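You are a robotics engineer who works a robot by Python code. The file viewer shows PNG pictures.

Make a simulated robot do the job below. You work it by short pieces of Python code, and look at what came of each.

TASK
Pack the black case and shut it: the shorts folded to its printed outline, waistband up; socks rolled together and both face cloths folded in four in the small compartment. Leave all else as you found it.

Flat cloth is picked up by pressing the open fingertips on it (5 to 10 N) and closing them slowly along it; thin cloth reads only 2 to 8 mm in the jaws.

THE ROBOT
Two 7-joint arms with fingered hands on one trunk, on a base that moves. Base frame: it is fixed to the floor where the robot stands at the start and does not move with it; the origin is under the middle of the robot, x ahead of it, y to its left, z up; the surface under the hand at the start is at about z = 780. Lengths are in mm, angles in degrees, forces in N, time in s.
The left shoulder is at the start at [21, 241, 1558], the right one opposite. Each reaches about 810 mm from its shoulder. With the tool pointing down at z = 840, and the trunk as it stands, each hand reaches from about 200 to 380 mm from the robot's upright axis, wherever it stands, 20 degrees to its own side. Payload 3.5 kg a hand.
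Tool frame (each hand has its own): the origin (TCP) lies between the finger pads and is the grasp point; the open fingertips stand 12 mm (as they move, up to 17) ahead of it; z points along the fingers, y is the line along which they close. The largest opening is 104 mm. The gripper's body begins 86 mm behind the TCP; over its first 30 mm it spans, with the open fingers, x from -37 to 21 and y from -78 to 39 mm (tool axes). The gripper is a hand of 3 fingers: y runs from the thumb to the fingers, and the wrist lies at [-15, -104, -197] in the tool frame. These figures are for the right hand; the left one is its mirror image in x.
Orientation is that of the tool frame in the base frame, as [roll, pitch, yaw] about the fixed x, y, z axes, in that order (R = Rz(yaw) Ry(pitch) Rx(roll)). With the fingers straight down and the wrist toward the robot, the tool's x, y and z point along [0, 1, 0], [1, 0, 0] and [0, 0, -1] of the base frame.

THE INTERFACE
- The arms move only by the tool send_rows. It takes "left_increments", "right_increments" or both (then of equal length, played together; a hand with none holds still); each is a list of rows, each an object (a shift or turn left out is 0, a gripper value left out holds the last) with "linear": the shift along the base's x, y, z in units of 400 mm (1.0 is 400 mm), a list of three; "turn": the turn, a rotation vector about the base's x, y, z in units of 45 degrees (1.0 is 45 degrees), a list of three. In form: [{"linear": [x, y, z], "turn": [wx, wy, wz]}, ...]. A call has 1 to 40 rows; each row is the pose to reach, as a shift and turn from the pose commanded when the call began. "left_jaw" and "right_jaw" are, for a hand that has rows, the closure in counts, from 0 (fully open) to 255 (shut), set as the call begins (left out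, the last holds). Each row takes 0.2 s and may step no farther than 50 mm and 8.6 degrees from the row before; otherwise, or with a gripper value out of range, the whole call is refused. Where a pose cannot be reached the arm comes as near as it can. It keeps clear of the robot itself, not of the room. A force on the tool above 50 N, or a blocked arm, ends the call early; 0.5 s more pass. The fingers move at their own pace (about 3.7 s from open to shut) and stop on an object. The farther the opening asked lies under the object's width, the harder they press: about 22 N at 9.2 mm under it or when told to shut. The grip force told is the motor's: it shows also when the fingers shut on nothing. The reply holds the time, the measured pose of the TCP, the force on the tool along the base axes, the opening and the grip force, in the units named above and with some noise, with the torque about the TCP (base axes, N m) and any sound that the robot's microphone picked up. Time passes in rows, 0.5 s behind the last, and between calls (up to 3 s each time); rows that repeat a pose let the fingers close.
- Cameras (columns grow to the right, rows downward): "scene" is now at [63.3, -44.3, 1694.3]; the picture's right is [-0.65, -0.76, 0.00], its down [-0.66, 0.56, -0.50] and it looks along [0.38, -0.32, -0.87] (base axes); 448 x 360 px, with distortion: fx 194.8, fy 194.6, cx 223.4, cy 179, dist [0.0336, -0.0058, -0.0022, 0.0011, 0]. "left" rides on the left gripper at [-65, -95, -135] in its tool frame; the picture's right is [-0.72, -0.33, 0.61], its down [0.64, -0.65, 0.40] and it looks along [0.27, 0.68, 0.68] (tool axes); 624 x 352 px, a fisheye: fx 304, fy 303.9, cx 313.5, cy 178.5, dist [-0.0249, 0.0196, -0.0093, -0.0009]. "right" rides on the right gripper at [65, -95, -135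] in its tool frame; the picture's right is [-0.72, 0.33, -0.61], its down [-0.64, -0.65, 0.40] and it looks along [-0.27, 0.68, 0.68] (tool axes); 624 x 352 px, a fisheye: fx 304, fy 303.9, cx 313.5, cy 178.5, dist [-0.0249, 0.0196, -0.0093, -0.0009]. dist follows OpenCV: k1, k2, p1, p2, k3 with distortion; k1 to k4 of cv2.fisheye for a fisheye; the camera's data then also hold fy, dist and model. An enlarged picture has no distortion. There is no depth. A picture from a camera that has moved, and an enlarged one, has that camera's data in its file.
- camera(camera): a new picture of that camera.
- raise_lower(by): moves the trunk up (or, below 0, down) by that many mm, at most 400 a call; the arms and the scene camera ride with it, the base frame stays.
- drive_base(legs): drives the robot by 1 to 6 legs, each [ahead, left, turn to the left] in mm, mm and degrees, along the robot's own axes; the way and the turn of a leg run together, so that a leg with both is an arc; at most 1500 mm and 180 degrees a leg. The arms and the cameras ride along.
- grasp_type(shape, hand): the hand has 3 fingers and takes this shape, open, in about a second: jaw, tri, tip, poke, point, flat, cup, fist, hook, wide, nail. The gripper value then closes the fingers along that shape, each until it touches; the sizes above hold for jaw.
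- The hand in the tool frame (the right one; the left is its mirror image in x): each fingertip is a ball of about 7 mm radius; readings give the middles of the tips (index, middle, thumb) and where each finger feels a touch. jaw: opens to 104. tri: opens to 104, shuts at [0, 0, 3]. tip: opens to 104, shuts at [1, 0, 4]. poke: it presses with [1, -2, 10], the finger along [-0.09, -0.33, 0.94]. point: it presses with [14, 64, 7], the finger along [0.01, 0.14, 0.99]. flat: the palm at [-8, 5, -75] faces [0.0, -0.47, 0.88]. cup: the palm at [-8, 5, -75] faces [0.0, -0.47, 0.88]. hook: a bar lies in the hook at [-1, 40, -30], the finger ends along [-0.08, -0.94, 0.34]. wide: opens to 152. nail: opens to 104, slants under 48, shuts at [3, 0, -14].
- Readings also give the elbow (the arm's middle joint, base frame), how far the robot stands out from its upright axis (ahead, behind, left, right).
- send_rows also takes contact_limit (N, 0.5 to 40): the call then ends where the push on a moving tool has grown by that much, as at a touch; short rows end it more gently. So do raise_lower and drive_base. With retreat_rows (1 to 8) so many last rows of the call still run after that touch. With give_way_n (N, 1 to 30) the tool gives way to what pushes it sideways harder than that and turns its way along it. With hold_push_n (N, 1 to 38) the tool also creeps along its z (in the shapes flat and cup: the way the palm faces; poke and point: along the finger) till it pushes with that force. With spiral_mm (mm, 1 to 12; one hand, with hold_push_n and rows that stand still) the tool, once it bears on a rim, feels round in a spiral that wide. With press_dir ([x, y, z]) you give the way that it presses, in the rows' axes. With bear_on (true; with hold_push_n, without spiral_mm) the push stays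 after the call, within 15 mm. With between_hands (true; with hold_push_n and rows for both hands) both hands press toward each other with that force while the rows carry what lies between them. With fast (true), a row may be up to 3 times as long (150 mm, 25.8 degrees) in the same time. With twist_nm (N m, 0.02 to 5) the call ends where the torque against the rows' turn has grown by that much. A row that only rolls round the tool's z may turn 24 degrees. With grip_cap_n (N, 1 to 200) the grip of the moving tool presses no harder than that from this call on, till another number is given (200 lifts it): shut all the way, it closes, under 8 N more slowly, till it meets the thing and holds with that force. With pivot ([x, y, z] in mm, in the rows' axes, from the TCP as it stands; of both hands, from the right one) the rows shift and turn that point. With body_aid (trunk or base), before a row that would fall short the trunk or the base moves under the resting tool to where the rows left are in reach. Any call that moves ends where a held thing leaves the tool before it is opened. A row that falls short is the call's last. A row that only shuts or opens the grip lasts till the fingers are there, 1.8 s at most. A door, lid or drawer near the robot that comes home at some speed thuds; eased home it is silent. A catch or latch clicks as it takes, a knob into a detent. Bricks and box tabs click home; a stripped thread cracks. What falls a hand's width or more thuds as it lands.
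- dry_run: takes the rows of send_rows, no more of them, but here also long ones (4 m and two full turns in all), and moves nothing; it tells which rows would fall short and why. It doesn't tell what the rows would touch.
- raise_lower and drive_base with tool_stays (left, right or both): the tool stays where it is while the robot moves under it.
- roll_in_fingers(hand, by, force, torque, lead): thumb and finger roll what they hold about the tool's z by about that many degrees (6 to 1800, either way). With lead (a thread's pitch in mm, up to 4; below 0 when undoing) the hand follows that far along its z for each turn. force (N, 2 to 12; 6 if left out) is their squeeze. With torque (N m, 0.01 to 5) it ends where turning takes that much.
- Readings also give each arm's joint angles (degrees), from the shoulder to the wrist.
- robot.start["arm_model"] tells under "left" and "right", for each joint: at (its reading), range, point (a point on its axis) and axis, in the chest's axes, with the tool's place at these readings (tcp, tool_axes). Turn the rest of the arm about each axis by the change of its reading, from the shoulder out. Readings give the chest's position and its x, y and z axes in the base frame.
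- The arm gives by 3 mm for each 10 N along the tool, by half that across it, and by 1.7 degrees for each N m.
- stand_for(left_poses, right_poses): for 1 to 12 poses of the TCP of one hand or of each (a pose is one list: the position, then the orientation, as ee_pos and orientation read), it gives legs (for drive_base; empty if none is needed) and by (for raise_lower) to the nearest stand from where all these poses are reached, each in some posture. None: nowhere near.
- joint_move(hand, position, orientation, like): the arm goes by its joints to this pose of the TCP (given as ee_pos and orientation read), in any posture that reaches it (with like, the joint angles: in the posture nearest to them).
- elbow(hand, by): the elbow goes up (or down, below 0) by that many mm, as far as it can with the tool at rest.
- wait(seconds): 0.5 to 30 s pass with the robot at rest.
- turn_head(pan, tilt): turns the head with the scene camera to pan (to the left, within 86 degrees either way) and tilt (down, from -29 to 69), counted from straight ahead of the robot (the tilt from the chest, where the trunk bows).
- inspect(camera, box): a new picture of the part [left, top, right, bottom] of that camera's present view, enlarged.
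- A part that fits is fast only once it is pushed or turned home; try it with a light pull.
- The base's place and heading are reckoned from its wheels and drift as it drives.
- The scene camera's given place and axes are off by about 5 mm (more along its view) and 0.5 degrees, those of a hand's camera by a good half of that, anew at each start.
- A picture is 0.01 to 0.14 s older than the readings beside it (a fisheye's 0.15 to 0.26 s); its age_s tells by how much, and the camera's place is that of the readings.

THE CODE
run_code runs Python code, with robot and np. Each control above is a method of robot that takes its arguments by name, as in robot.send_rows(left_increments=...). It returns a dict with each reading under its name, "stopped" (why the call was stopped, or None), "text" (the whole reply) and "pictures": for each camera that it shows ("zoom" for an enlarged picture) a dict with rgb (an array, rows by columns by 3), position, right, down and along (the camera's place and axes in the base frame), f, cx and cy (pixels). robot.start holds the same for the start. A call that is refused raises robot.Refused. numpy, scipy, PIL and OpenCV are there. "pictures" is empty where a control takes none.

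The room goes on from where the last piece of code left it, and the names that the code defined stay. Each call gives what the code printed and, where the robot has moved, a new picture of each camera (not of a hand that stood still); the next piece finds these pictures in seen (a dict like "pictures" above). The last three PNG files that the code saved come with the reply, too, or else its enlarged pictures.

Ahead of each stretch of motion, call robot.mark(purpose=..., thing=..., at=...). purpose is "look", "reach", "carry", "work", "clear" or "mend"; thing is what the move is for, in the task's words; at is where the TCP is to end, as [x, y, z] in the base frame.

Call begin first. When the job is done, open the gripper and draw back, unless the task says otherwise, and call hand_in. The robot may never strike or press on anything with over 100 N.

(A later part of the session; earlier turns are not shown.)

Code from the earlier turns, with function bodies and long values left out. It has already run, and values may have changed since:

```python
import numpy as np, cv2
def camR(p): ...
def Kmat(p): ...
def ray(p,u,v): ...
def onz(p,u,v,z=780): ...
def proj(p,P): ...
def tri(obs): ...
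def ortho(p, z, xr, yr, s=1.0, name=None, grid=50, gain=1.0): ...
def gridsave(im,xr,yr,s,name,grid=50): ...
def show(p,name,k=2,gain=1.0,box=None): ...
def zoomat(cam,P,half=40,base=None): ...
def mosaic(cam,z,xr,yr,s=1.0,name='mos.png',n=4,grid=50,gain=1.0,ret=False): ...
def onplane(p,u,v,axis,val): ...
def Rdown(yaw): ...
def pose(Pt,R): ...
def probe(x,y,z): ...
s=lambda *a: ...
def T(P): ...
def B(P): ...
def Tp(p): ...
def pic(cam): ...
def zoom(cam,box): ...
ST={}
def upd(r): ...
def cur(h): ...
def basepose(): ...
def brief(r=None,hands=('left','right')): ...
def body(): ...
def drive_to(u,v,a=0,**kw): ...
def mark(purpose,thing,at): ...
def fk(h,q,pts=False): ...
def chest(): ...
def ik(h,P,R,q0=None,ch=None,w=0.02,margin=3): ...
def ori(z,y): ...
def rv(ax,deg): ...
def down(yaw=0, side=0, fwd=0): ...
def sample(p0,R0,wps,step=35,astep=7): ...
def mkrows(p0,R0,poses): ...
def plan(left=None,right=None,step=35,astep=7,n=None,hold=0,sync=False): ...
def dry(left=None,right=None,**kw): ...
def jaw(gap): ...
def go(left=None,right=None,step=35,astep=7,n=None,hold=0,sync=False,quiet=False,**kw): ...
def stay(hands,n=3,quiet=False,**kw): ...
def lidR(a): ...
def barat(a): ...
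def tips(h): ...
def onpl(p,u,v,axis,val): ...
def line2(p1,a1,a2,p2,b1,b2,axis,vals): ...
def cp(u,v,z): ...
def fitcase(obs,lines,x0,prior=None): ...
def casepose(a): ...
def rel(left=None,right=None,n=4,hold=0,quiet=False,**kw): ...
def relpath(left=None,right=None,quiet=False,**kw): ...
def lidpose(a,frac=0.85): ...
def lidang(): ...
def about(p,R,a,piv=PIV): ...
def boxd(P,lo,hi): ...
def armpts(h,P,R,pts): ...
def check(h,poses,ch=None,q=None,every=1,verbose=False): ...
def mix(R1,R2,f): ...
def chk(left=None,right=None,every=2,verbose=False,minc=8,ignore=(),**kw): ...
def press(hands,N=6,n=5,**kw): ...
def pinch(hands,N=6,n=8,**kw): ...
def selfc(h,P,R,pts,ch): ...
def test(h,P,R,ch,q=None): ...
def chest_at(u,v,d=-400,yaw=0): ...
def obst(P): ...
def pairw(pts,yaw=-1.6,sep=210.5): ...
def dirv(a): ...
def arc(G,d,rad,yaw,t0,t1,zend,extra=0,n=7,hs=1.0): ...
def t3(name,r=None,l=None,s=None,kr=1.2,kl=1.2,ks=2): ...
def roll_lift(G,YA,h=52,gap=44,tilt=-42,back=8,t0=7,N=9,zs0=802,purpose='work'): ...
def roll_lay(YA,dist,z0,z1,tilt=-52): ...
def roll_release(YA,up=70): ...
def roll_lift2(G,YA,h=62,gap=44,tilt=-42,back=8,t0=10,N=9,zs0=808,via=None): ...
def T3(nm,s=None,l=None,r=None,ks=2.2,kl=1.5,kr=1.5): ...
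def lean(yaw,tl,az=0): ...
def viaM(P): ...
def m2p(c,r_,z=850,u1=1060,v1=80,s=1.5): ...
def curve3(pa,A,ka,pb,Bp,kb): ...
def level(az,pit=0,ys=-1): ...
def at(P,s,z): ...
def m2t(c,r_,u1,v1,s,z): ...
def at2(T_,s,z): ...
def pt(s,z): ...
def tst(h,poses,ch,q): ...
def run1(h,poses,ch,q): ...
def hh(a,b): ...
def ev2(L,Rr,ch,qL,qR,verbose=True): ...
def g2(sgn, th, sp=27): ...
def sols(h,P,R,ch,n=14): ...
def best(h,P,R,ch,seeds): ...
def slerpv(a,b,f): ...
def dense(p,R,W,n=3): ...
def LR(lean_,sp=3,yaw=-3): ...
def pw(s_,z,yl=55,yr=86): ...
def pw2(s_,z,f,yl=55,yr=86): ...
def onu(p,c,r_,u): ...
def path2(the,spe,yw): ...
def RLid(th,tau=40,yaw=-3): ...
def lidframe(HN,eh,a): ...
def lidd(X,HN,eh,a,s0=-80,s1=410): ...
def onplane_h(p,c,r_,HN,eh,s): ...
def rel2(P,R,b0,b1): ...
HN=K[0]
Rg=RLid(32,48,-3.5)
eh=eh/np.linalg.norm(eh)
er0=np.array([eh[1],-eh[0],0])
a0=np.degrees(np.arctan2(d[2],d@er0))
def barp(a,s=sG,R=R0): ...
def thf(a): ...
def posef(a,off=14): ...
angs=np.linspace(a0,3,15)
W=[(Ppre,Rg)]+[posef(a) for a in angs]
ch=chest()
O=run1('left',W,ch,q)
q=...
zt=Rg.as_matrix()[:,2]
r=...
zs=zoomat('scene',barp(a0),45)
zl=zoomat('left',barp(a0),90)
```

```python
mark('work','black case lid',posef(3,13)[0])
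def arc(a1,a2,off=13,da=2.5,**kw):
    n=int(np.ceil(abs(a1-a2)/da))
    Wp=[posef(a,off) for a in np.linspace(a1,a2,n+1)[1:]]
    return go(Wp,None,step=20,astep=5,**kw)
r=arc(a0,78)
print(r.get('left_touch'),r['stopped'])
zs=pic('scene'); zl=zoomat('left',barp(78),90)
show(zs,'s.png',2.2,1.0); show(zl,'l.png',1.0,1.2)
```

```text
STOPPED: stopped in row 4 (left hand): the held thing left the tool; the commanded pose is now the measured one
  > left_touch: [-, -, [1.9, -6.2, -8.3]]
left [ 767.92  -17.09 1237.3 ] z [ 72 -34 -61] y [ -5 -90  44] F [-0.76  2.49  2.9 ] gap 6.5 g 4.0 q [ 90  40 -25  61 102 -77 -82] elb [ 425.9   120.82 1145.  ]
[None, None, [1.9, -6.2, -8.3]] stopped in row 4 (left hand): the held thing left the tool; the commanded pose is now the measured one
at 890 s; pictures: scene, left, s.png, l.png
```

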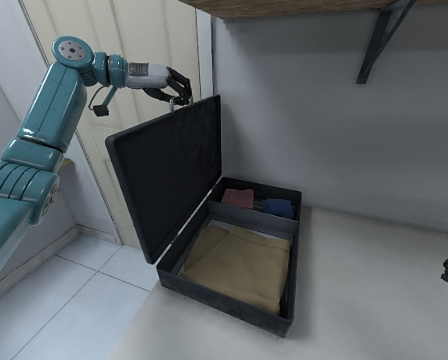

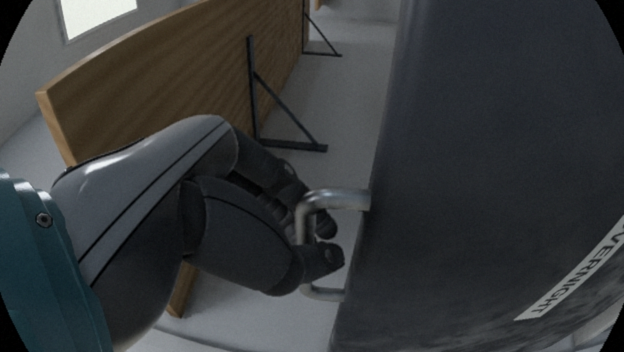

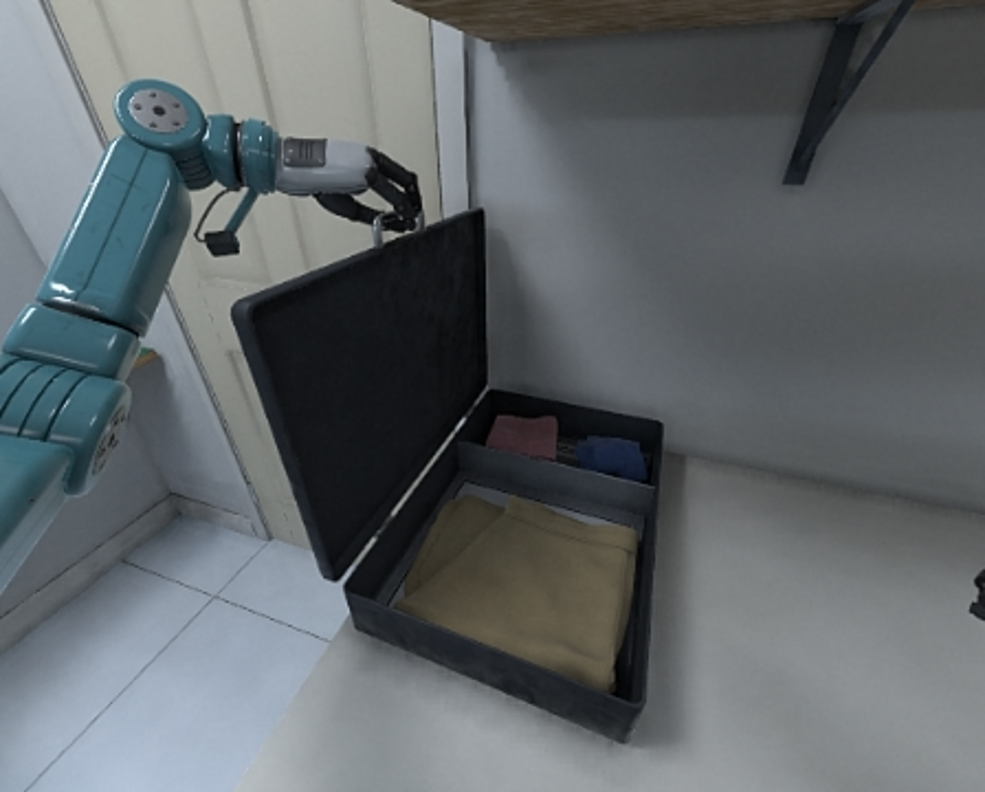

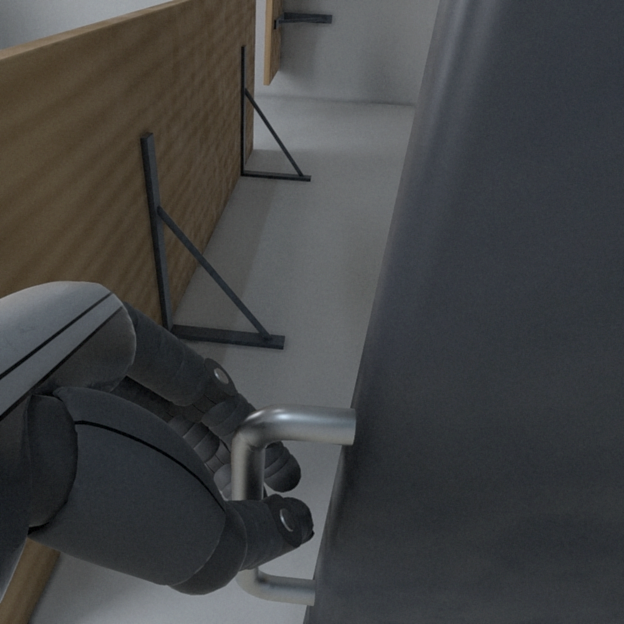

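```python
def acur(off=13):
    P,Rr=cur('left'); X=P-off*Rr.as_matrix()[:,2]-HN
    return np.degrees(np.arctan2(X[2],X@er0))
a=acur(); print(a)
r=arc(a,62)
print(r.get('left_touch'),r['stopped'],acur())
zs=pic('scene'); zl=zoomat('left',barp(acur()),90)
show(zs,'s.png',2.2,1.0); show(zl,'l.png',1.0,1.2)
```

```text
90.60034137026615
STOPPED: stopped in row 9 (left hand): the held thing left the tool; the commanded pose is now the measured one
  > left_touch: [-, [13.6, 3.3, 2.5], -]
left [ 757.74 -171.84 1205.7 ] z [ 73 -19 -65] y [ -5 -97  22] F [-0.92  1.84  2.5 ] gap 4.3 g 0.1 q [ 89  31 -37  82  83 -69 -63] elb [ 453.18   76.71 1134.  ]
[None, [13.6, 3.3, 2.5], None] stopped in row 9 (left hand): the held thing left the tool; the commanded pose is now the measured one 66.74852163654518
at 892 s; pictures: scene, left, s.png, l.png
```

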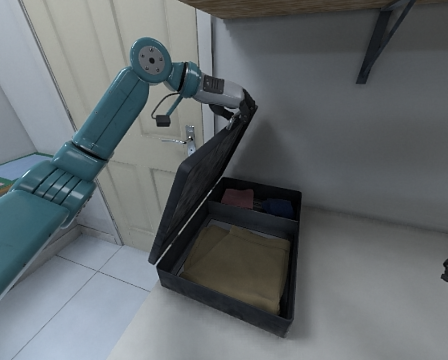

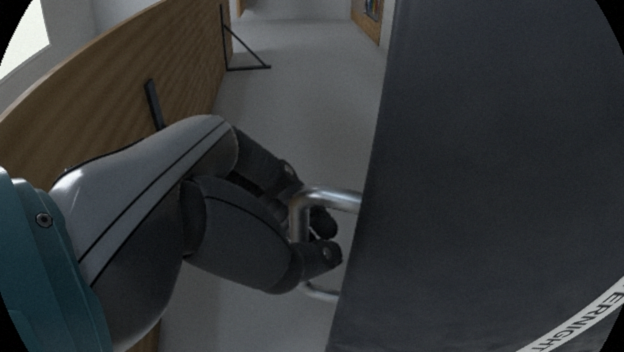

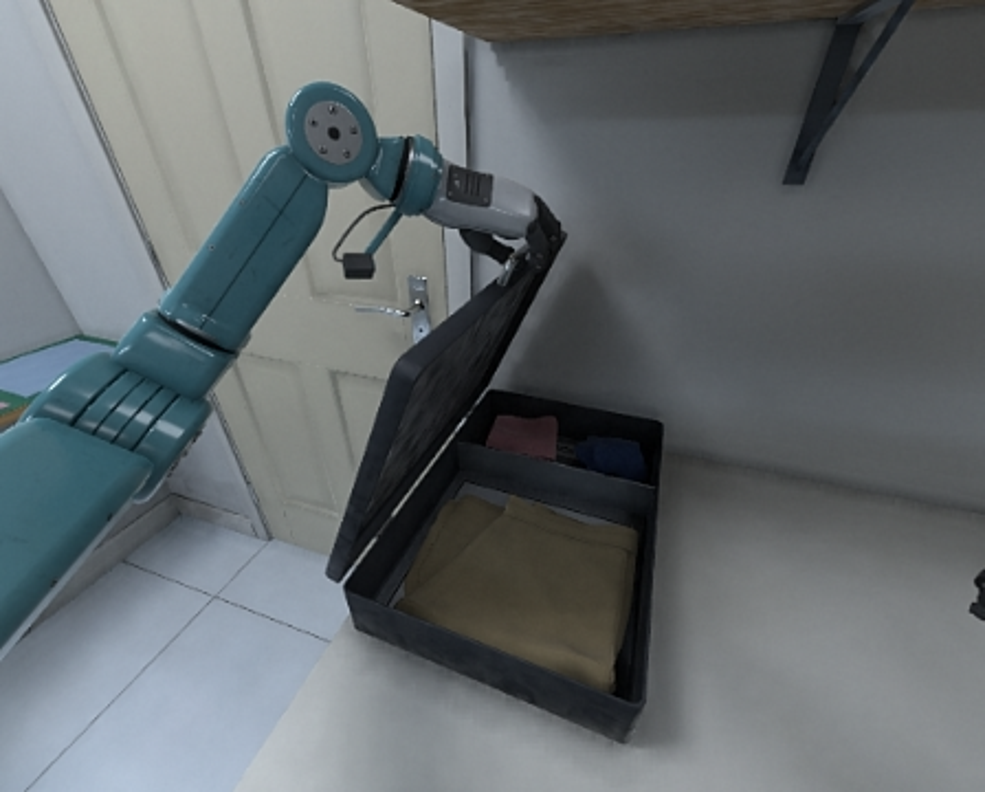

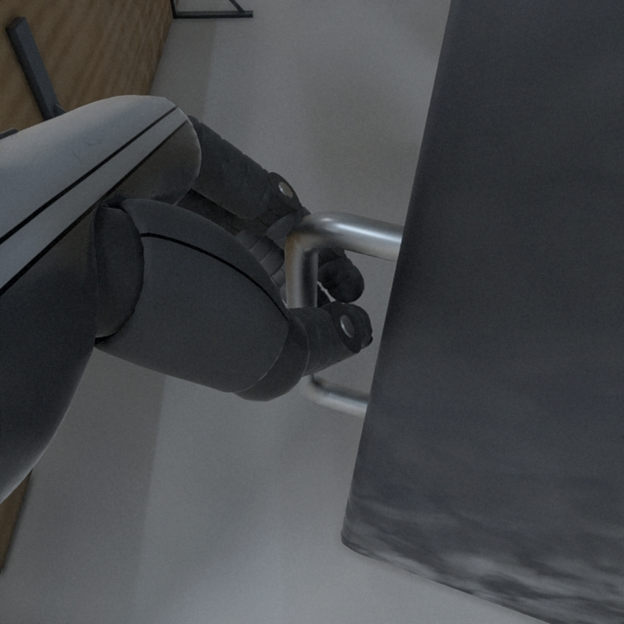

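```python
r=arc(acur(),28,grip_cap_n=12)
print(r.get('left_touch'),r['stopped'],acur())
zs=pic('scene'); zl=zoomat('left',barp(acur()),90)
show(zs,'s.png',2.2,1.0); show(zl,'l.png',1.0,1.2)
```

```text
> left_touch: [-, [14.1, 4.3, 2.0], -]
left [ 745.92 -357.8  1030.9 ] z [ 75   8 -66] y [ -6 -98 -18] F [-0.91  1.33  0.4 ] gap 4.0 g 0.0 q [ 85   8 -62  80  52 -65 -48] elb [ 480.89  -47.24 1096.  ]
[None, [14.1, 4.3, 2.0], None] None 27.894091354541896
at 895 s; pictures: scene, left, s.png, l.png
```

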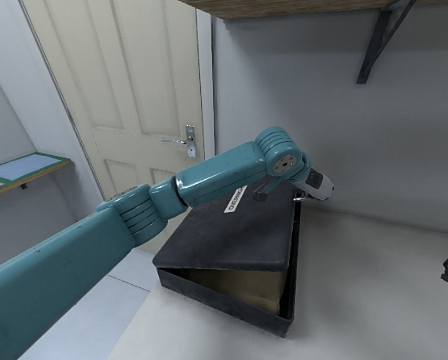

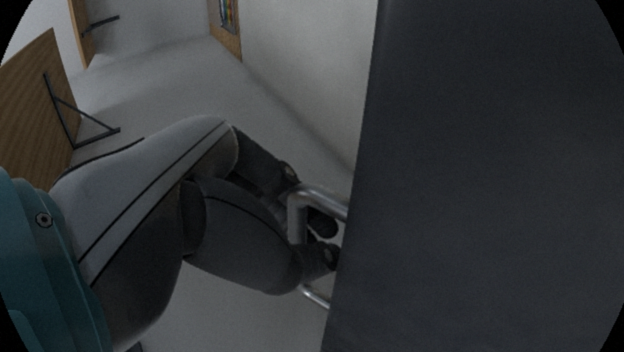

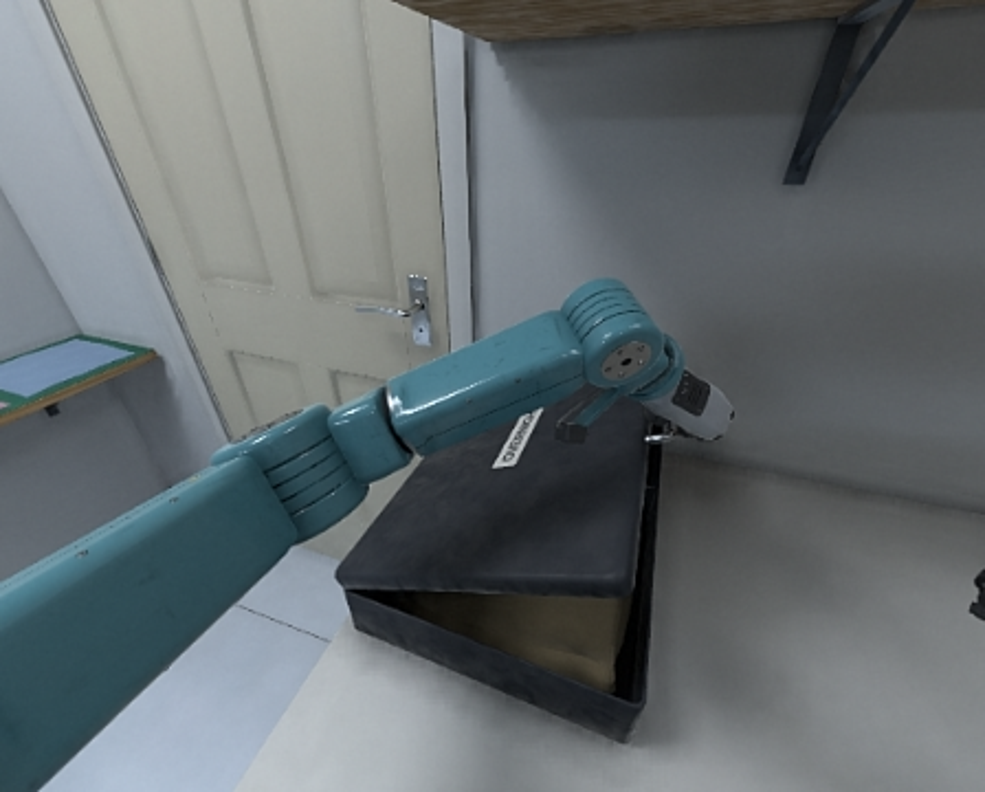

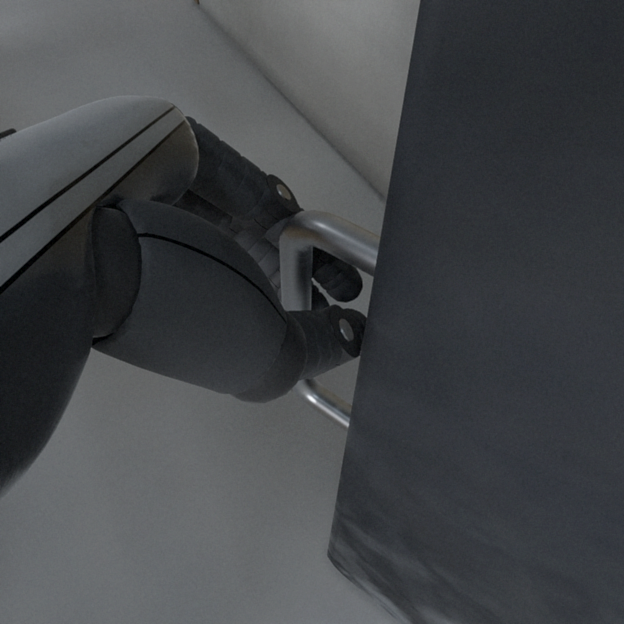

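```python
A=list(np.arange(25.5,9,-2.5))+[8.5,7.3,6.3,5.5,4.8,4.2,3.6,3.1]
r=go([posef(a,13) for a in A],None,step=20,astep=5,hold=2)
print(r.get('left_touch'),r['stopped'],acur()); print([l for l in r['text'].split('\n') if 'sound' in l or 'hear' in l or 'click' in l or 'mean' in l])
zs=zoomat('scene',np.array([700,-330,860]),80); zl=zoomat('left',barp(acur()),90)
show(zs,'s.png',2,1.3); show(zl,'l.png',1.0,1.2)
```

```text
left [ 743.37 -399.15  871.5 ] z [ 76  23 -61] y [ -6 -91 -42] F [-1.15  1.48  2.3 ] gap 3.4 g 0.1 q [ 81  -4 -84  61  43 -53 -44] elb [ 468.06 -113.63 1067.  ]
None None 3.168224084874257
['left_mean force: [-0.63, 1.56, 2.4]', 'right_mean force: [0.15, -0.97, 0.93]']
at 897 s; pictures: scene, left, s.png, l.png
```

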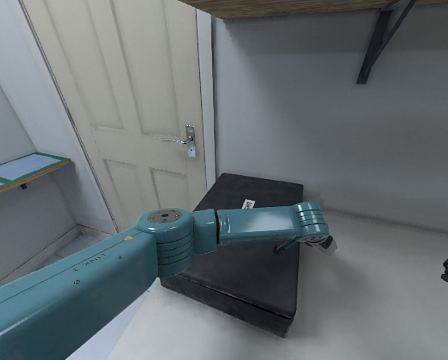

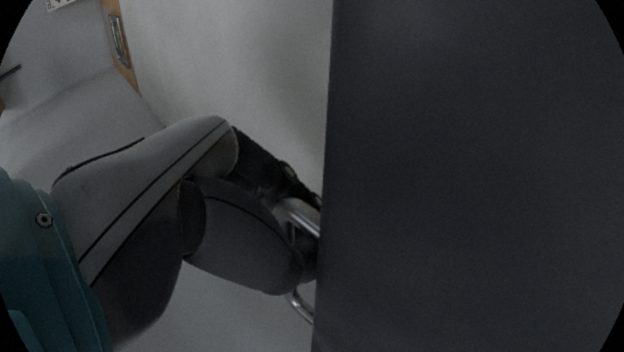

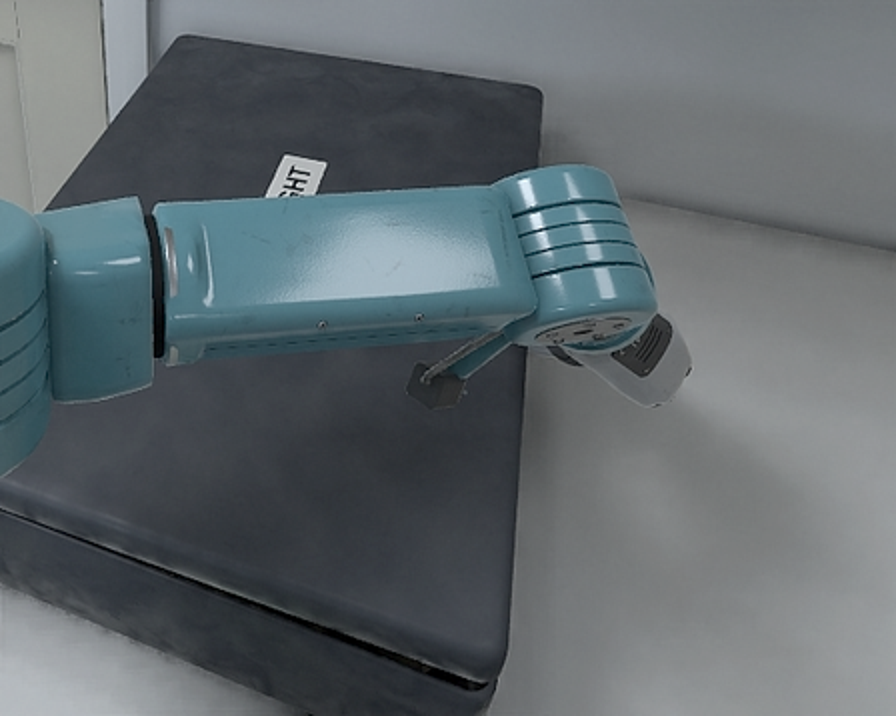

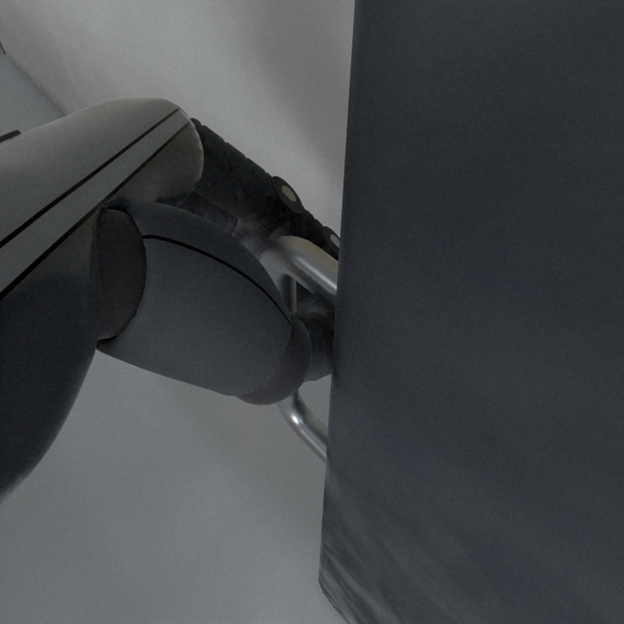

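```python
P,Rr=cur('left'); zt=Rr.as_matrix()[:,2]
Pw=P-36*zt+np.array([0,0,4.])
mark('clear','black case lid handle',Pw)
r=go([(P,Rr),(P-3*zt,Rr),(P-7*zt,Rr),(P-15*zt,Rr),(P-25*zt+np.array([0,0,2.]),Rr),(Pw,Rr)],None,step=12,left_jaw=jaw(19),grip_cap_n=200,contact_limit=5)
print(r.get('left_touch'),r['stopped'],tips('left'))
zs=zoomat('scene',np.array([700,-330,860]),80); zl=zoomat('left',barp(3),90)
show(zs,'s.png',2,1.3); show(zl,'l.png',1.0,1.2)
```

```text
left [ 716.31 -407.35  897.7 ] z [ 76  23 -61] y [ -6 -91 -42] F [-1.43  1.83  2.6 ] gap 19.8 g 0.1 q [ 85  -2 -87  71  44 -58 -37] elb [ 475.32 -104.84 1085.  ]
None None [[ 714.28 -419.34  883.52]
 [ 725.26 -424.73  895.64]
 [ 719.66 -391.37  902.99]]
at 899 s; pictures: scene, left, s.png, l.png
```

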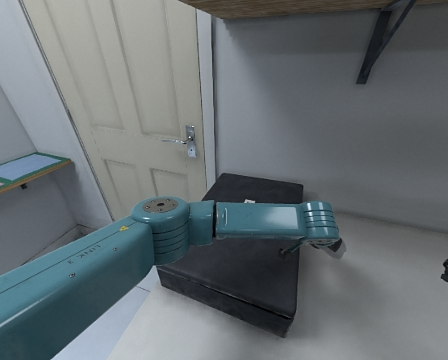

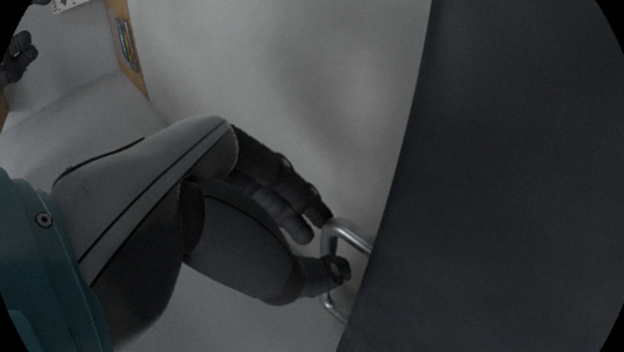

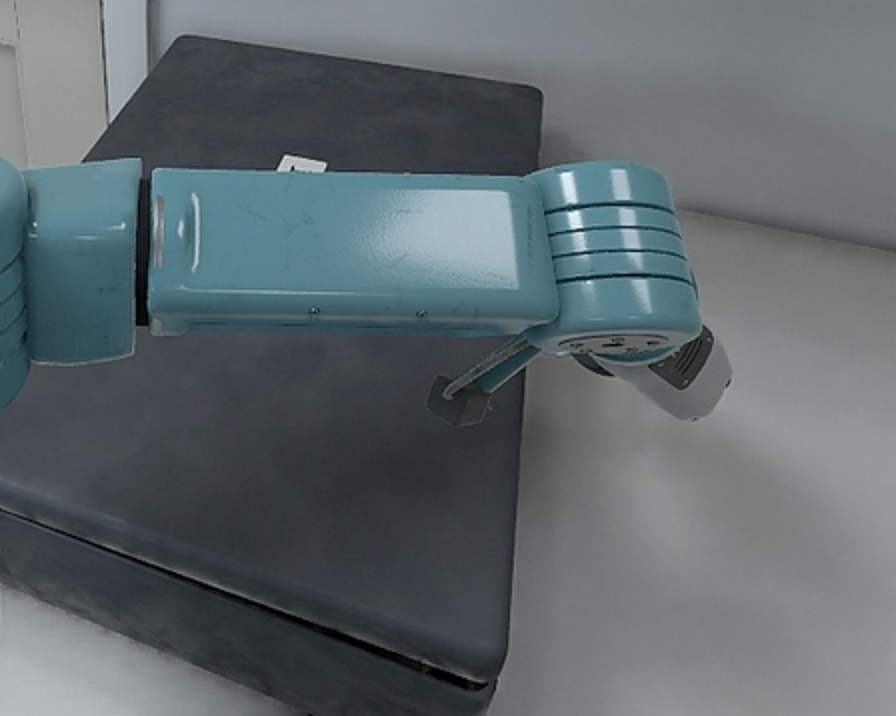

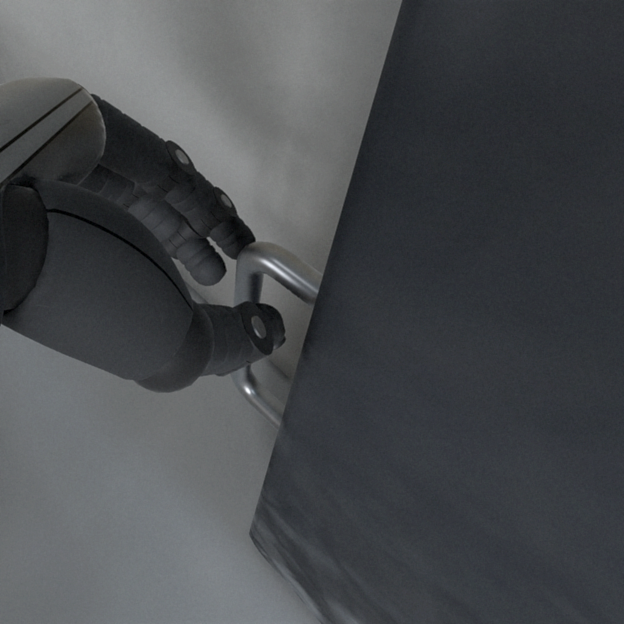

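```python
Pp=HN+165*eh+328*er0; Pp[2]=915
Rp=rv([0,1,0],-16)*down(-80)
print(Pp,Rp.as_matrix())
P,Rr=cur('left')
Wp=[(P+np.array([0,0,16.]),Rr),(np.array([735,-375,935.]),mix(Rr,Rp,0.55) if True else Rp),(Pp,Rp)]
print(dry(Wp,None))
O=run1('left',Wp,chest(),np.array(ST['left_joint angles'],float))
for o in O: print(np.round(o[0]),o[1],o[4],min(float(lidd(P_,HN,eh,1)[0])-rr for P_,rr,nm in o[3]))
```

```text
[ 749.29 -344.8   915.  ] [[ 0.95  0.17  0.28]
 [ 0.17 -0.98 -0.  ]
 [ 0.27  0.05 -0.96]]
dry 8 rows: every row is in reach
True
[ 87.  -2. -86.  72.  45. -59. -37.] 0.00027579516897746306 (129, 'fore') 52.30079422102119
[ 86.   3. -73.  65.  62. -59. -40.] 0.0021624813807565035 (139, 'fore') 69.24635029915459
[ 81.   5. -64.  55.  75. -58. -44.] 0.00309613217177429 (143, 'fore') 51.6290464562678
at 899 s; pictures: scene
```

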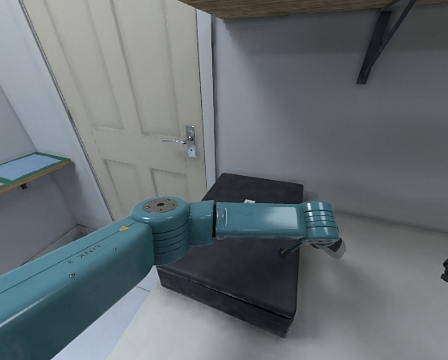

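```python
mark('reach','black case lid',Pp-np.array([0,0,6.]))
Wp[-1]=(Pp-np.array([0,0,5.]),Rp)
r=go(Wp,None,step=22,astep=7,left_jaw=250)
print(r.get('left_touch'),tips('left'))
if not r['stopped']:
    mark('work','black case lid',np.array([Pp[0],Pp[1],892.]))
    r=rel([0,0,-21],None,14,0,contact_limit=24)
    print(r['text'][:900]); print(tips('left'))
zs=zoomat('scene',np.array([700,-330,860]),80); show(zs,'s.png',2,1.3)
```

```text
> left_touch: [[-9.8, 8.3, 12.2], -, -]
left [ 748.68 -346.32  913.6 ] z [ 27  -1 -96] y [ 17 -98   5] F [-1.7  -0.18  8.  ] gap 2.5 g 0.0 q [ 81   5 -64  55  76 -58 -44] elb [ 475.59  -64.81 1077.  ]
[[-9.8, 8.3, 12.2], None, None] [[ 745.41 -354.38  908.37]
 [ 761.8  -352.22  913.59]
 [ 747.94 -337.75  910.94]]
  > left_touch: [[-10.1, 8.3, 12.4], -, [-3.1, -12.1, 12.1]]
  > heard: click
left [ 748.51 -347.38  901.5 ] z [ 28  -1 -96] y [ 16 -98   6] F [-0.62  1.4  21.8 ] gap 2.2 g 0.0 q [ 80   5 -64  54  75 -56 -46] elb [ 473.64  -65.25 1069.  ]
clock: 904.6
left_ee_pos: [654.7, -502.3, 901.5]
left_orientation: [176.3, -15.7, -2.1]
left_wrist_force: [-0.3, 1.5, 21.8]
left_wrist_torque: [-0.06, 0.24, -0.06]
left_finger_gap: 2.2
left_grasp_force: 0.0
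left_shape: jaw
left_fingertips: [[-5.9, 7.1, 4.2], [11.4, 8.0, 3.6], [0.1, -8.7, 2.3]]
left_touch: [[-10.1, 8.3, 12.4], -, [-3.1, -12.1, 12.1]]
left_joint angles: [80.0, 4.8, -64.0, 54.0, 75.1, -56.2, -45.6]
left_elbow: [448.0, -167.0, 1069.0]
right_ee_pos: [419.3, -714.5, 1002.1]
right_orientation: [154.6, 0.3, 126.3]
right_wrist_force: [0.3, -1.1, 0.8]
right_wrist_torque: [0.04, 0.08, 0.14]
right_finger_gap: 37.5
right_grasp_force: 0.1
right_shape: jaw
right_fingertips: [[6.8, 26.3, 3.9], [-11.0, 25.6, 3.2], [0.6, -27.0, 2.6]]
right_joint angles: [13.2, 60.6, 12.8, 117.6, 98.8, -61.4, -30.0]
right_elbow: [31.0, -836.0, 1018.0]
left joints allow a turn about the tool's z of: [20.0, 
[[ 745.26 -355.47  896.31]
 [ 761.61 -353.31  901.62]
 [ 747.81 -338.84  898.78]]
at 905 s; pictures: scene, left, s.png
```

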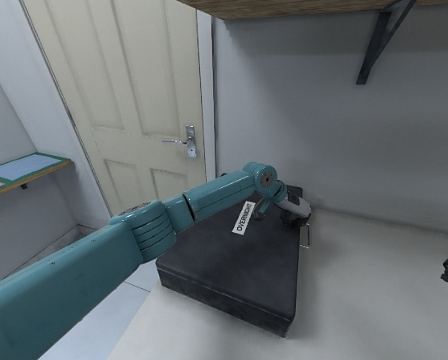

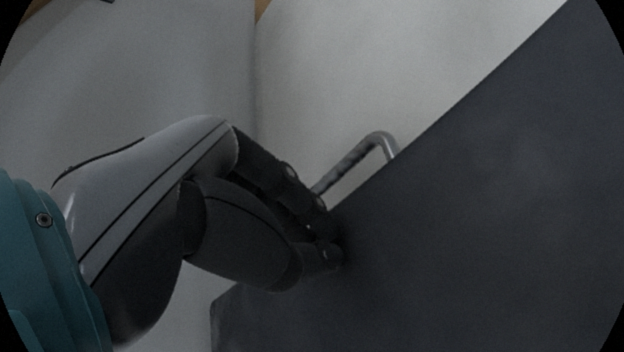

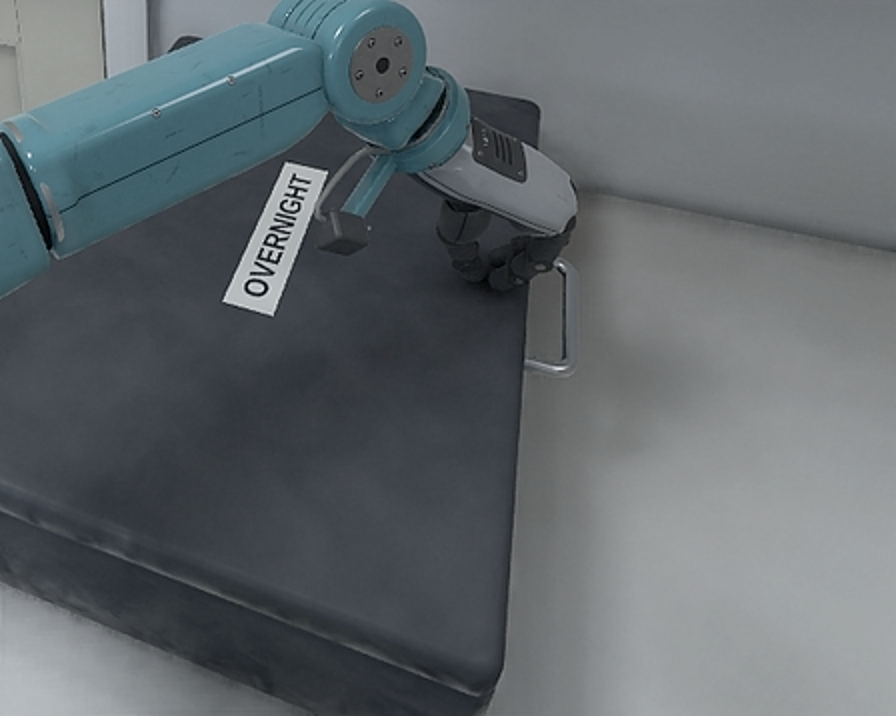

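```python
P,Rr=cur('left'); Pr,Rrr=cur('right')
Rend=rv([0,1,0],-16)*down(-45)
WL=[(P+np.array([0,0,18.]),Rr),(P+np.array([-25,12,75.]),Rr),(np.array([500,-40,1040.]),Rend)]
WR=[(Pr+np.array([-70,-5,10.]),Rrr)]
print(dry(WL,WR))
O=run1('left',WL,chest(),np.array(ST['left_joint angles'],float))
for o in O: print(np.round(o[0]),round(float(o[1]),1),o[4],round(min(float(lidd(P_,HN,eh,0)[0])-rr for P_,rr,nm in o[3])),np.round(o[5][3]))
O=run1('right',WR,chest(),np.array(ST['right_joint angles'],float))
for o in O: print(np.round(o[0]),round(float(o[1]),1),o[4],np.round(o[5][3]))
```

```text
dry 14 rows: every row is in reach
True
[ 82.   5. -64.  55.  75. -58. -44.] 0.0 (142, 'fore') 60 [ 475.  -64. 1078.]
[ 85.  11. -63.  69.  75. -64. -34.] 0.0 (157, 'fore') 117 [ 477.  -32. 1095.]
[ 97.  93. -73. 141.  88. -52.   4.] 9.1 (103, 'cam') 188 [ 197.  241. 1167.]
[ -2.  52.  36. 129. 100. -72. -28.] 0.0 (189, 'cam') [ 162. -790.  984.]
at 905 s; pictures: scene
```

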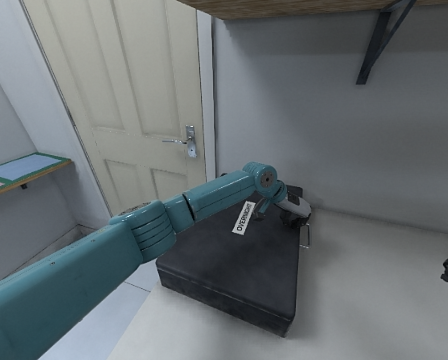

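```python
Rend=rv([0,1,0],-16)*down(-70)
WL=[(P+np.array([0,0,18.]),Rr),(P+np.array([-22,25,75.]),Rr),(np.array([585,-70,1060.]),Rend)]
WR=[(Pr+np.array([-40,-15,15.]),Rrr)]
ok=dry(WL,WR)
O=run1('left',WL,chest(),np.array(ST['left_joint angles'],float))
for o in O: print(np.round(o[0]),round(float(o[1]),1),o[4],np.round(o[5][3]))
if ok and max(float(o[1]) for o in O)<2:
    mark('clear','black case',WL[-1][0])
    r=go(WL[:1],None,step=9)
    r=go(WL[1:],WR,step=26,astep=5,left_jaw=0,right_jaw=0,hold=1)
    print([l for l in r['text'].split('\n') if 'heard' in l])
zs=pic('scene'); show(zs,'s.png',2.2,1.1)
z=zoomat('scene',np.array([540,-300,850]),55); show(z,'z.png',2,1.8)
z2=zoomat('scene',np.array([720,-230,860]),110); show(z2,'z2.png',2,1.4)
```

```text
dry 12 rows: every row is in reach
[ 82.   5. -64.  55.  75. -58. -44.] 0.0 (142, 'fore') [ 475.  -64. 1078.]
[ 85.  13. -62.  69.  76. -64. -36.] 0.0 (160, 'fore') [ 476.  -23. 1095.]
[ 80.  67. -49. 117.  97. -69. -26.] 0.0 (174, 'cam') [ 322.  206. 1130.]
left [ 748.56 -344.4   906.8 ] z [ 27   0 -96] y [ 17 -99   5] F [0.07 1.04 1.4 ] gap 2.5 g 0.1 q [ 81   5 -64  55  75 -58 -44] elb [ 475.37  -63.84 1073.  ]
left [ 584.93  -70.81 1060.3 ] z [ 28   0 -96] y [ 33 -94   9] F [0.11 1.36 1.  ] gap 97.7 g 0.0 q [ 77  66 -45 118  96 -71 -25] elb [ 326.34  204.1  1123.  ]
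right [ 525.01 -620.52 1016.5 ] z [ 28  32 -90] y [59 68 43] F [ 0.79 -1.26  1.2 ] gap 101.4 g 0.0 q [  2  58  30 123 102 -68 -30] elb [ 181.16 -805.89 1008.  ]
[]
at 910 s; pictures: scene, right, left, s.png, z.png, z2.png
```

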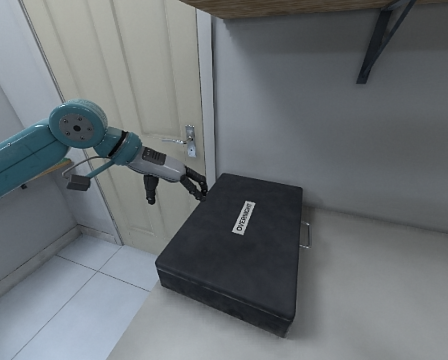

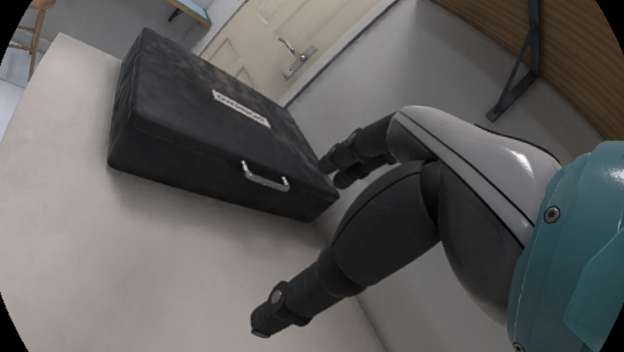

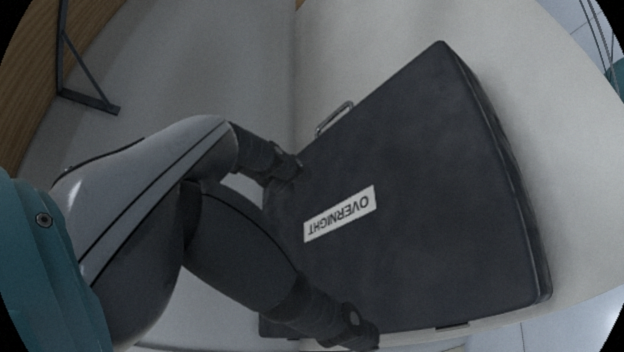

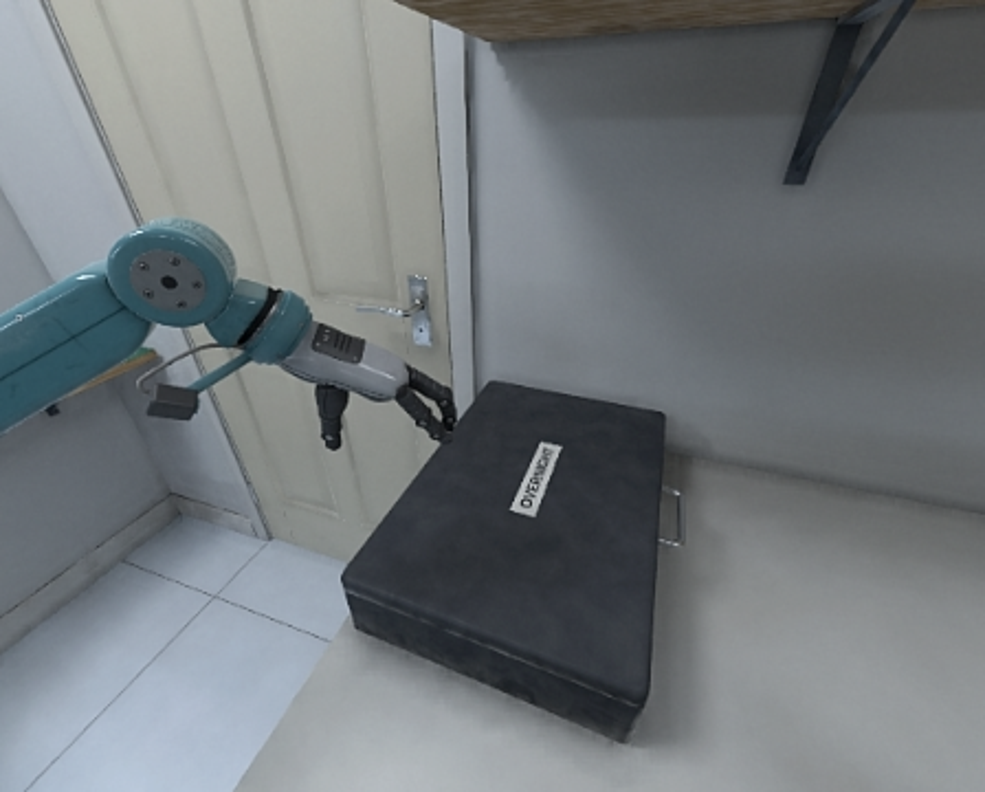

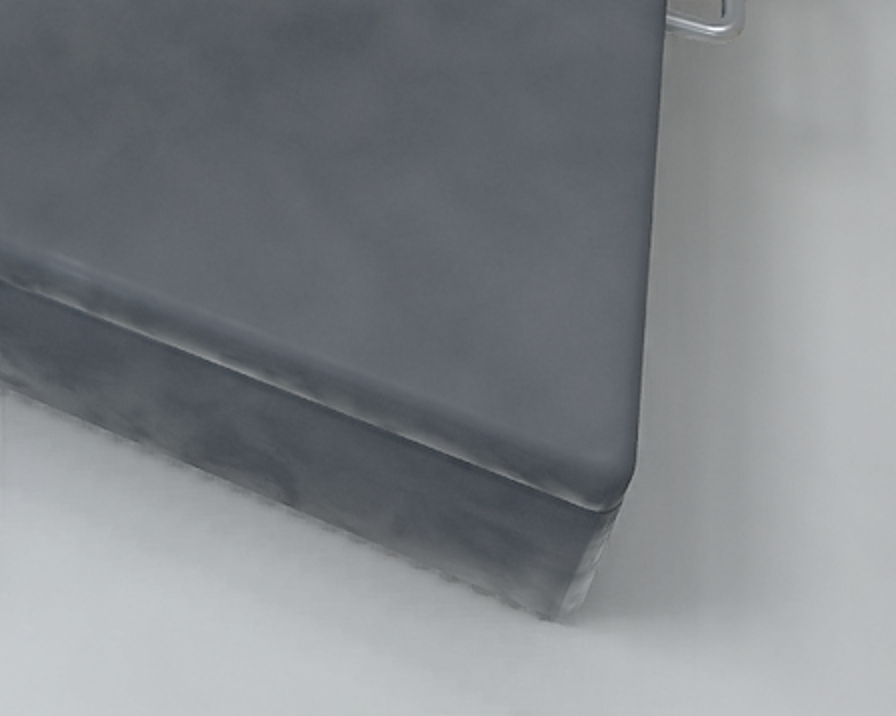

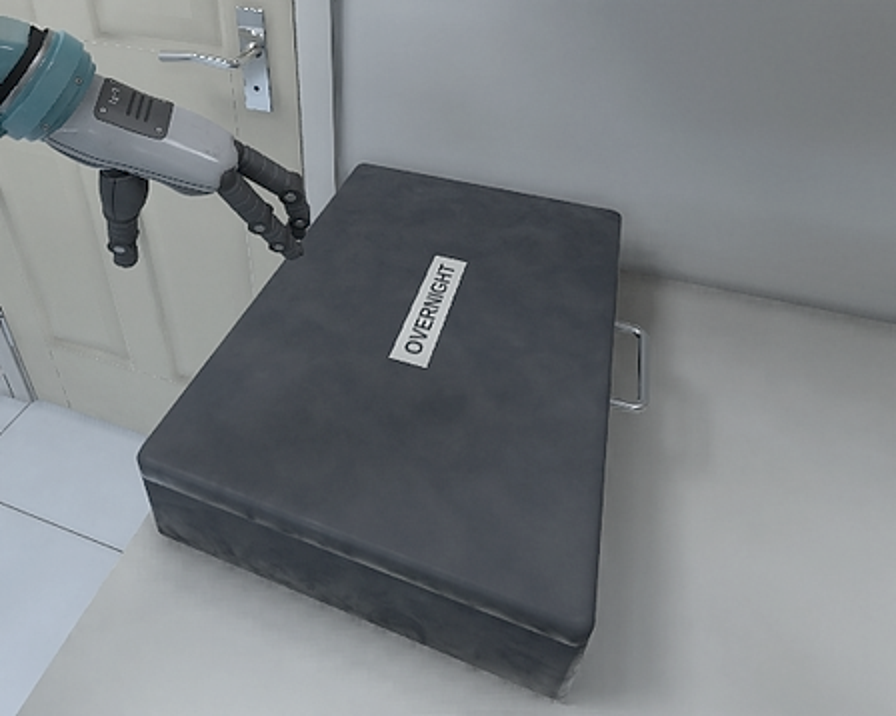

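```python
z=zoomat('right',np.array([740,-375,850]),130); show(z,'z.png',1.4,1.6)
from PIL import Image
Image.fromarray(np.asarray(robot.start['pictures']['scene']['rgb']).astype('uint8')).resize((896,720)).save('st.png')
z=zoomat('left',np.array([560,-200,860]),170); show(z,'z2.png',1.3,1.5)
```

```text
at 913 s; pictures: z.png, st.png, z2.png
```

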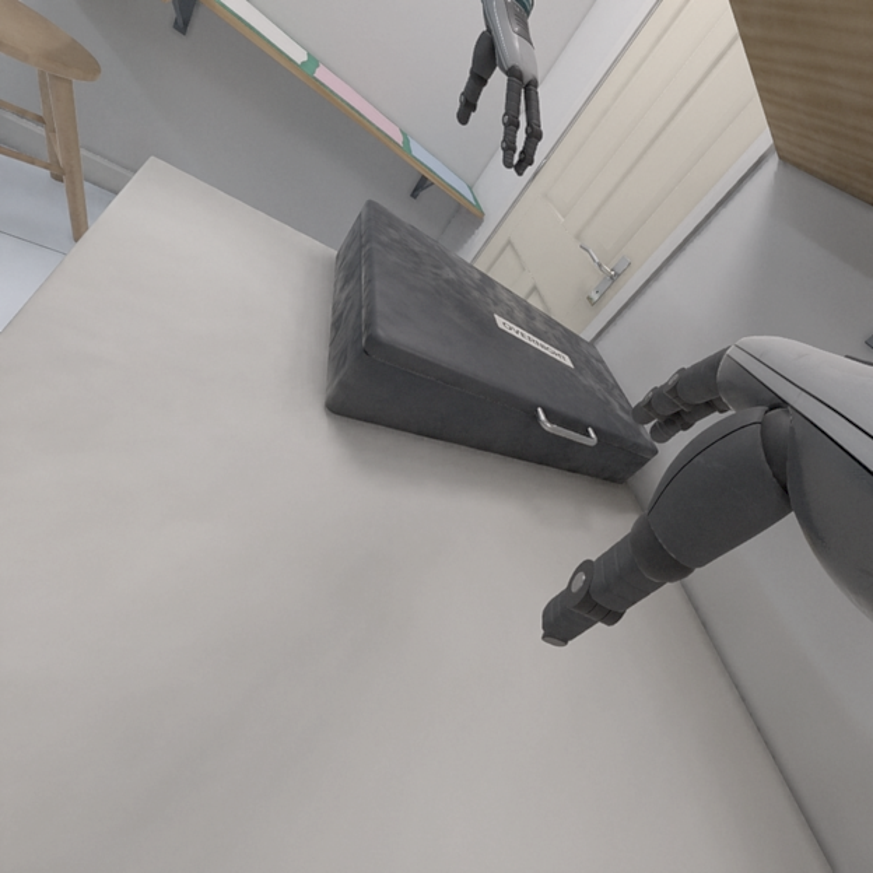

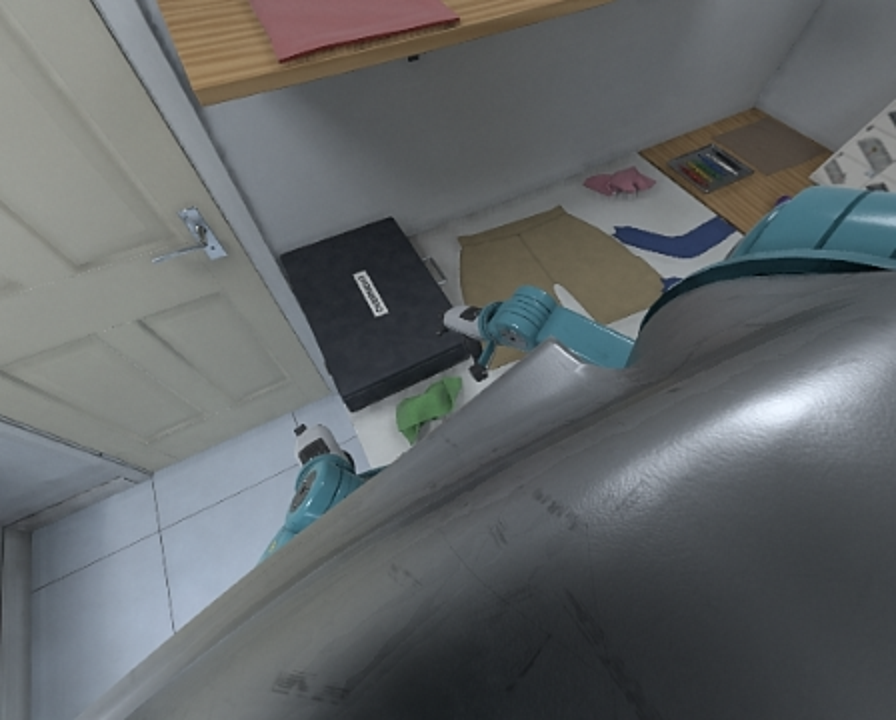

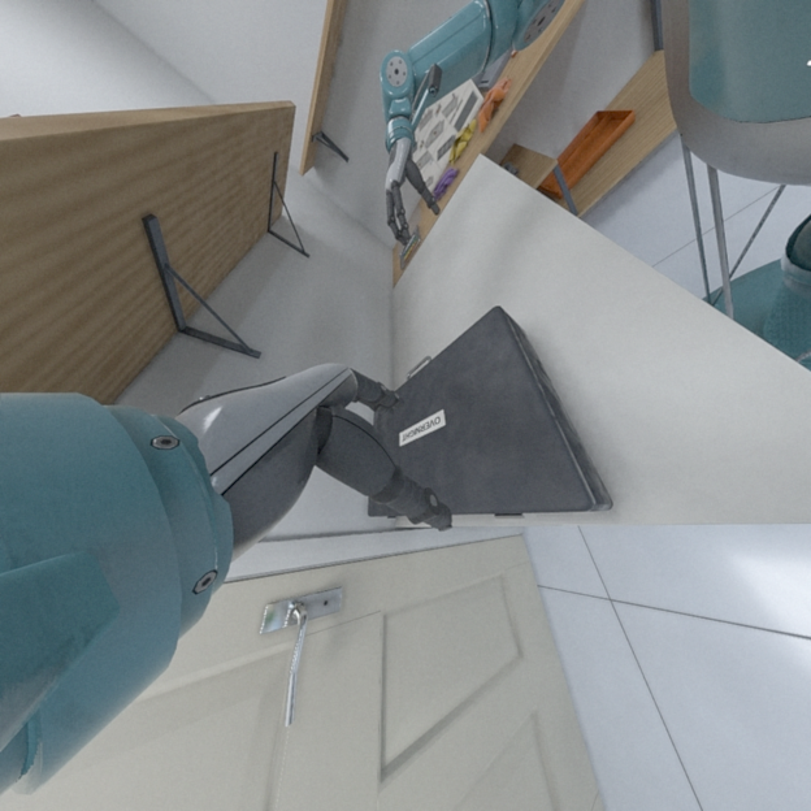

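Request:
hand_in()

```text
Handed in.
```

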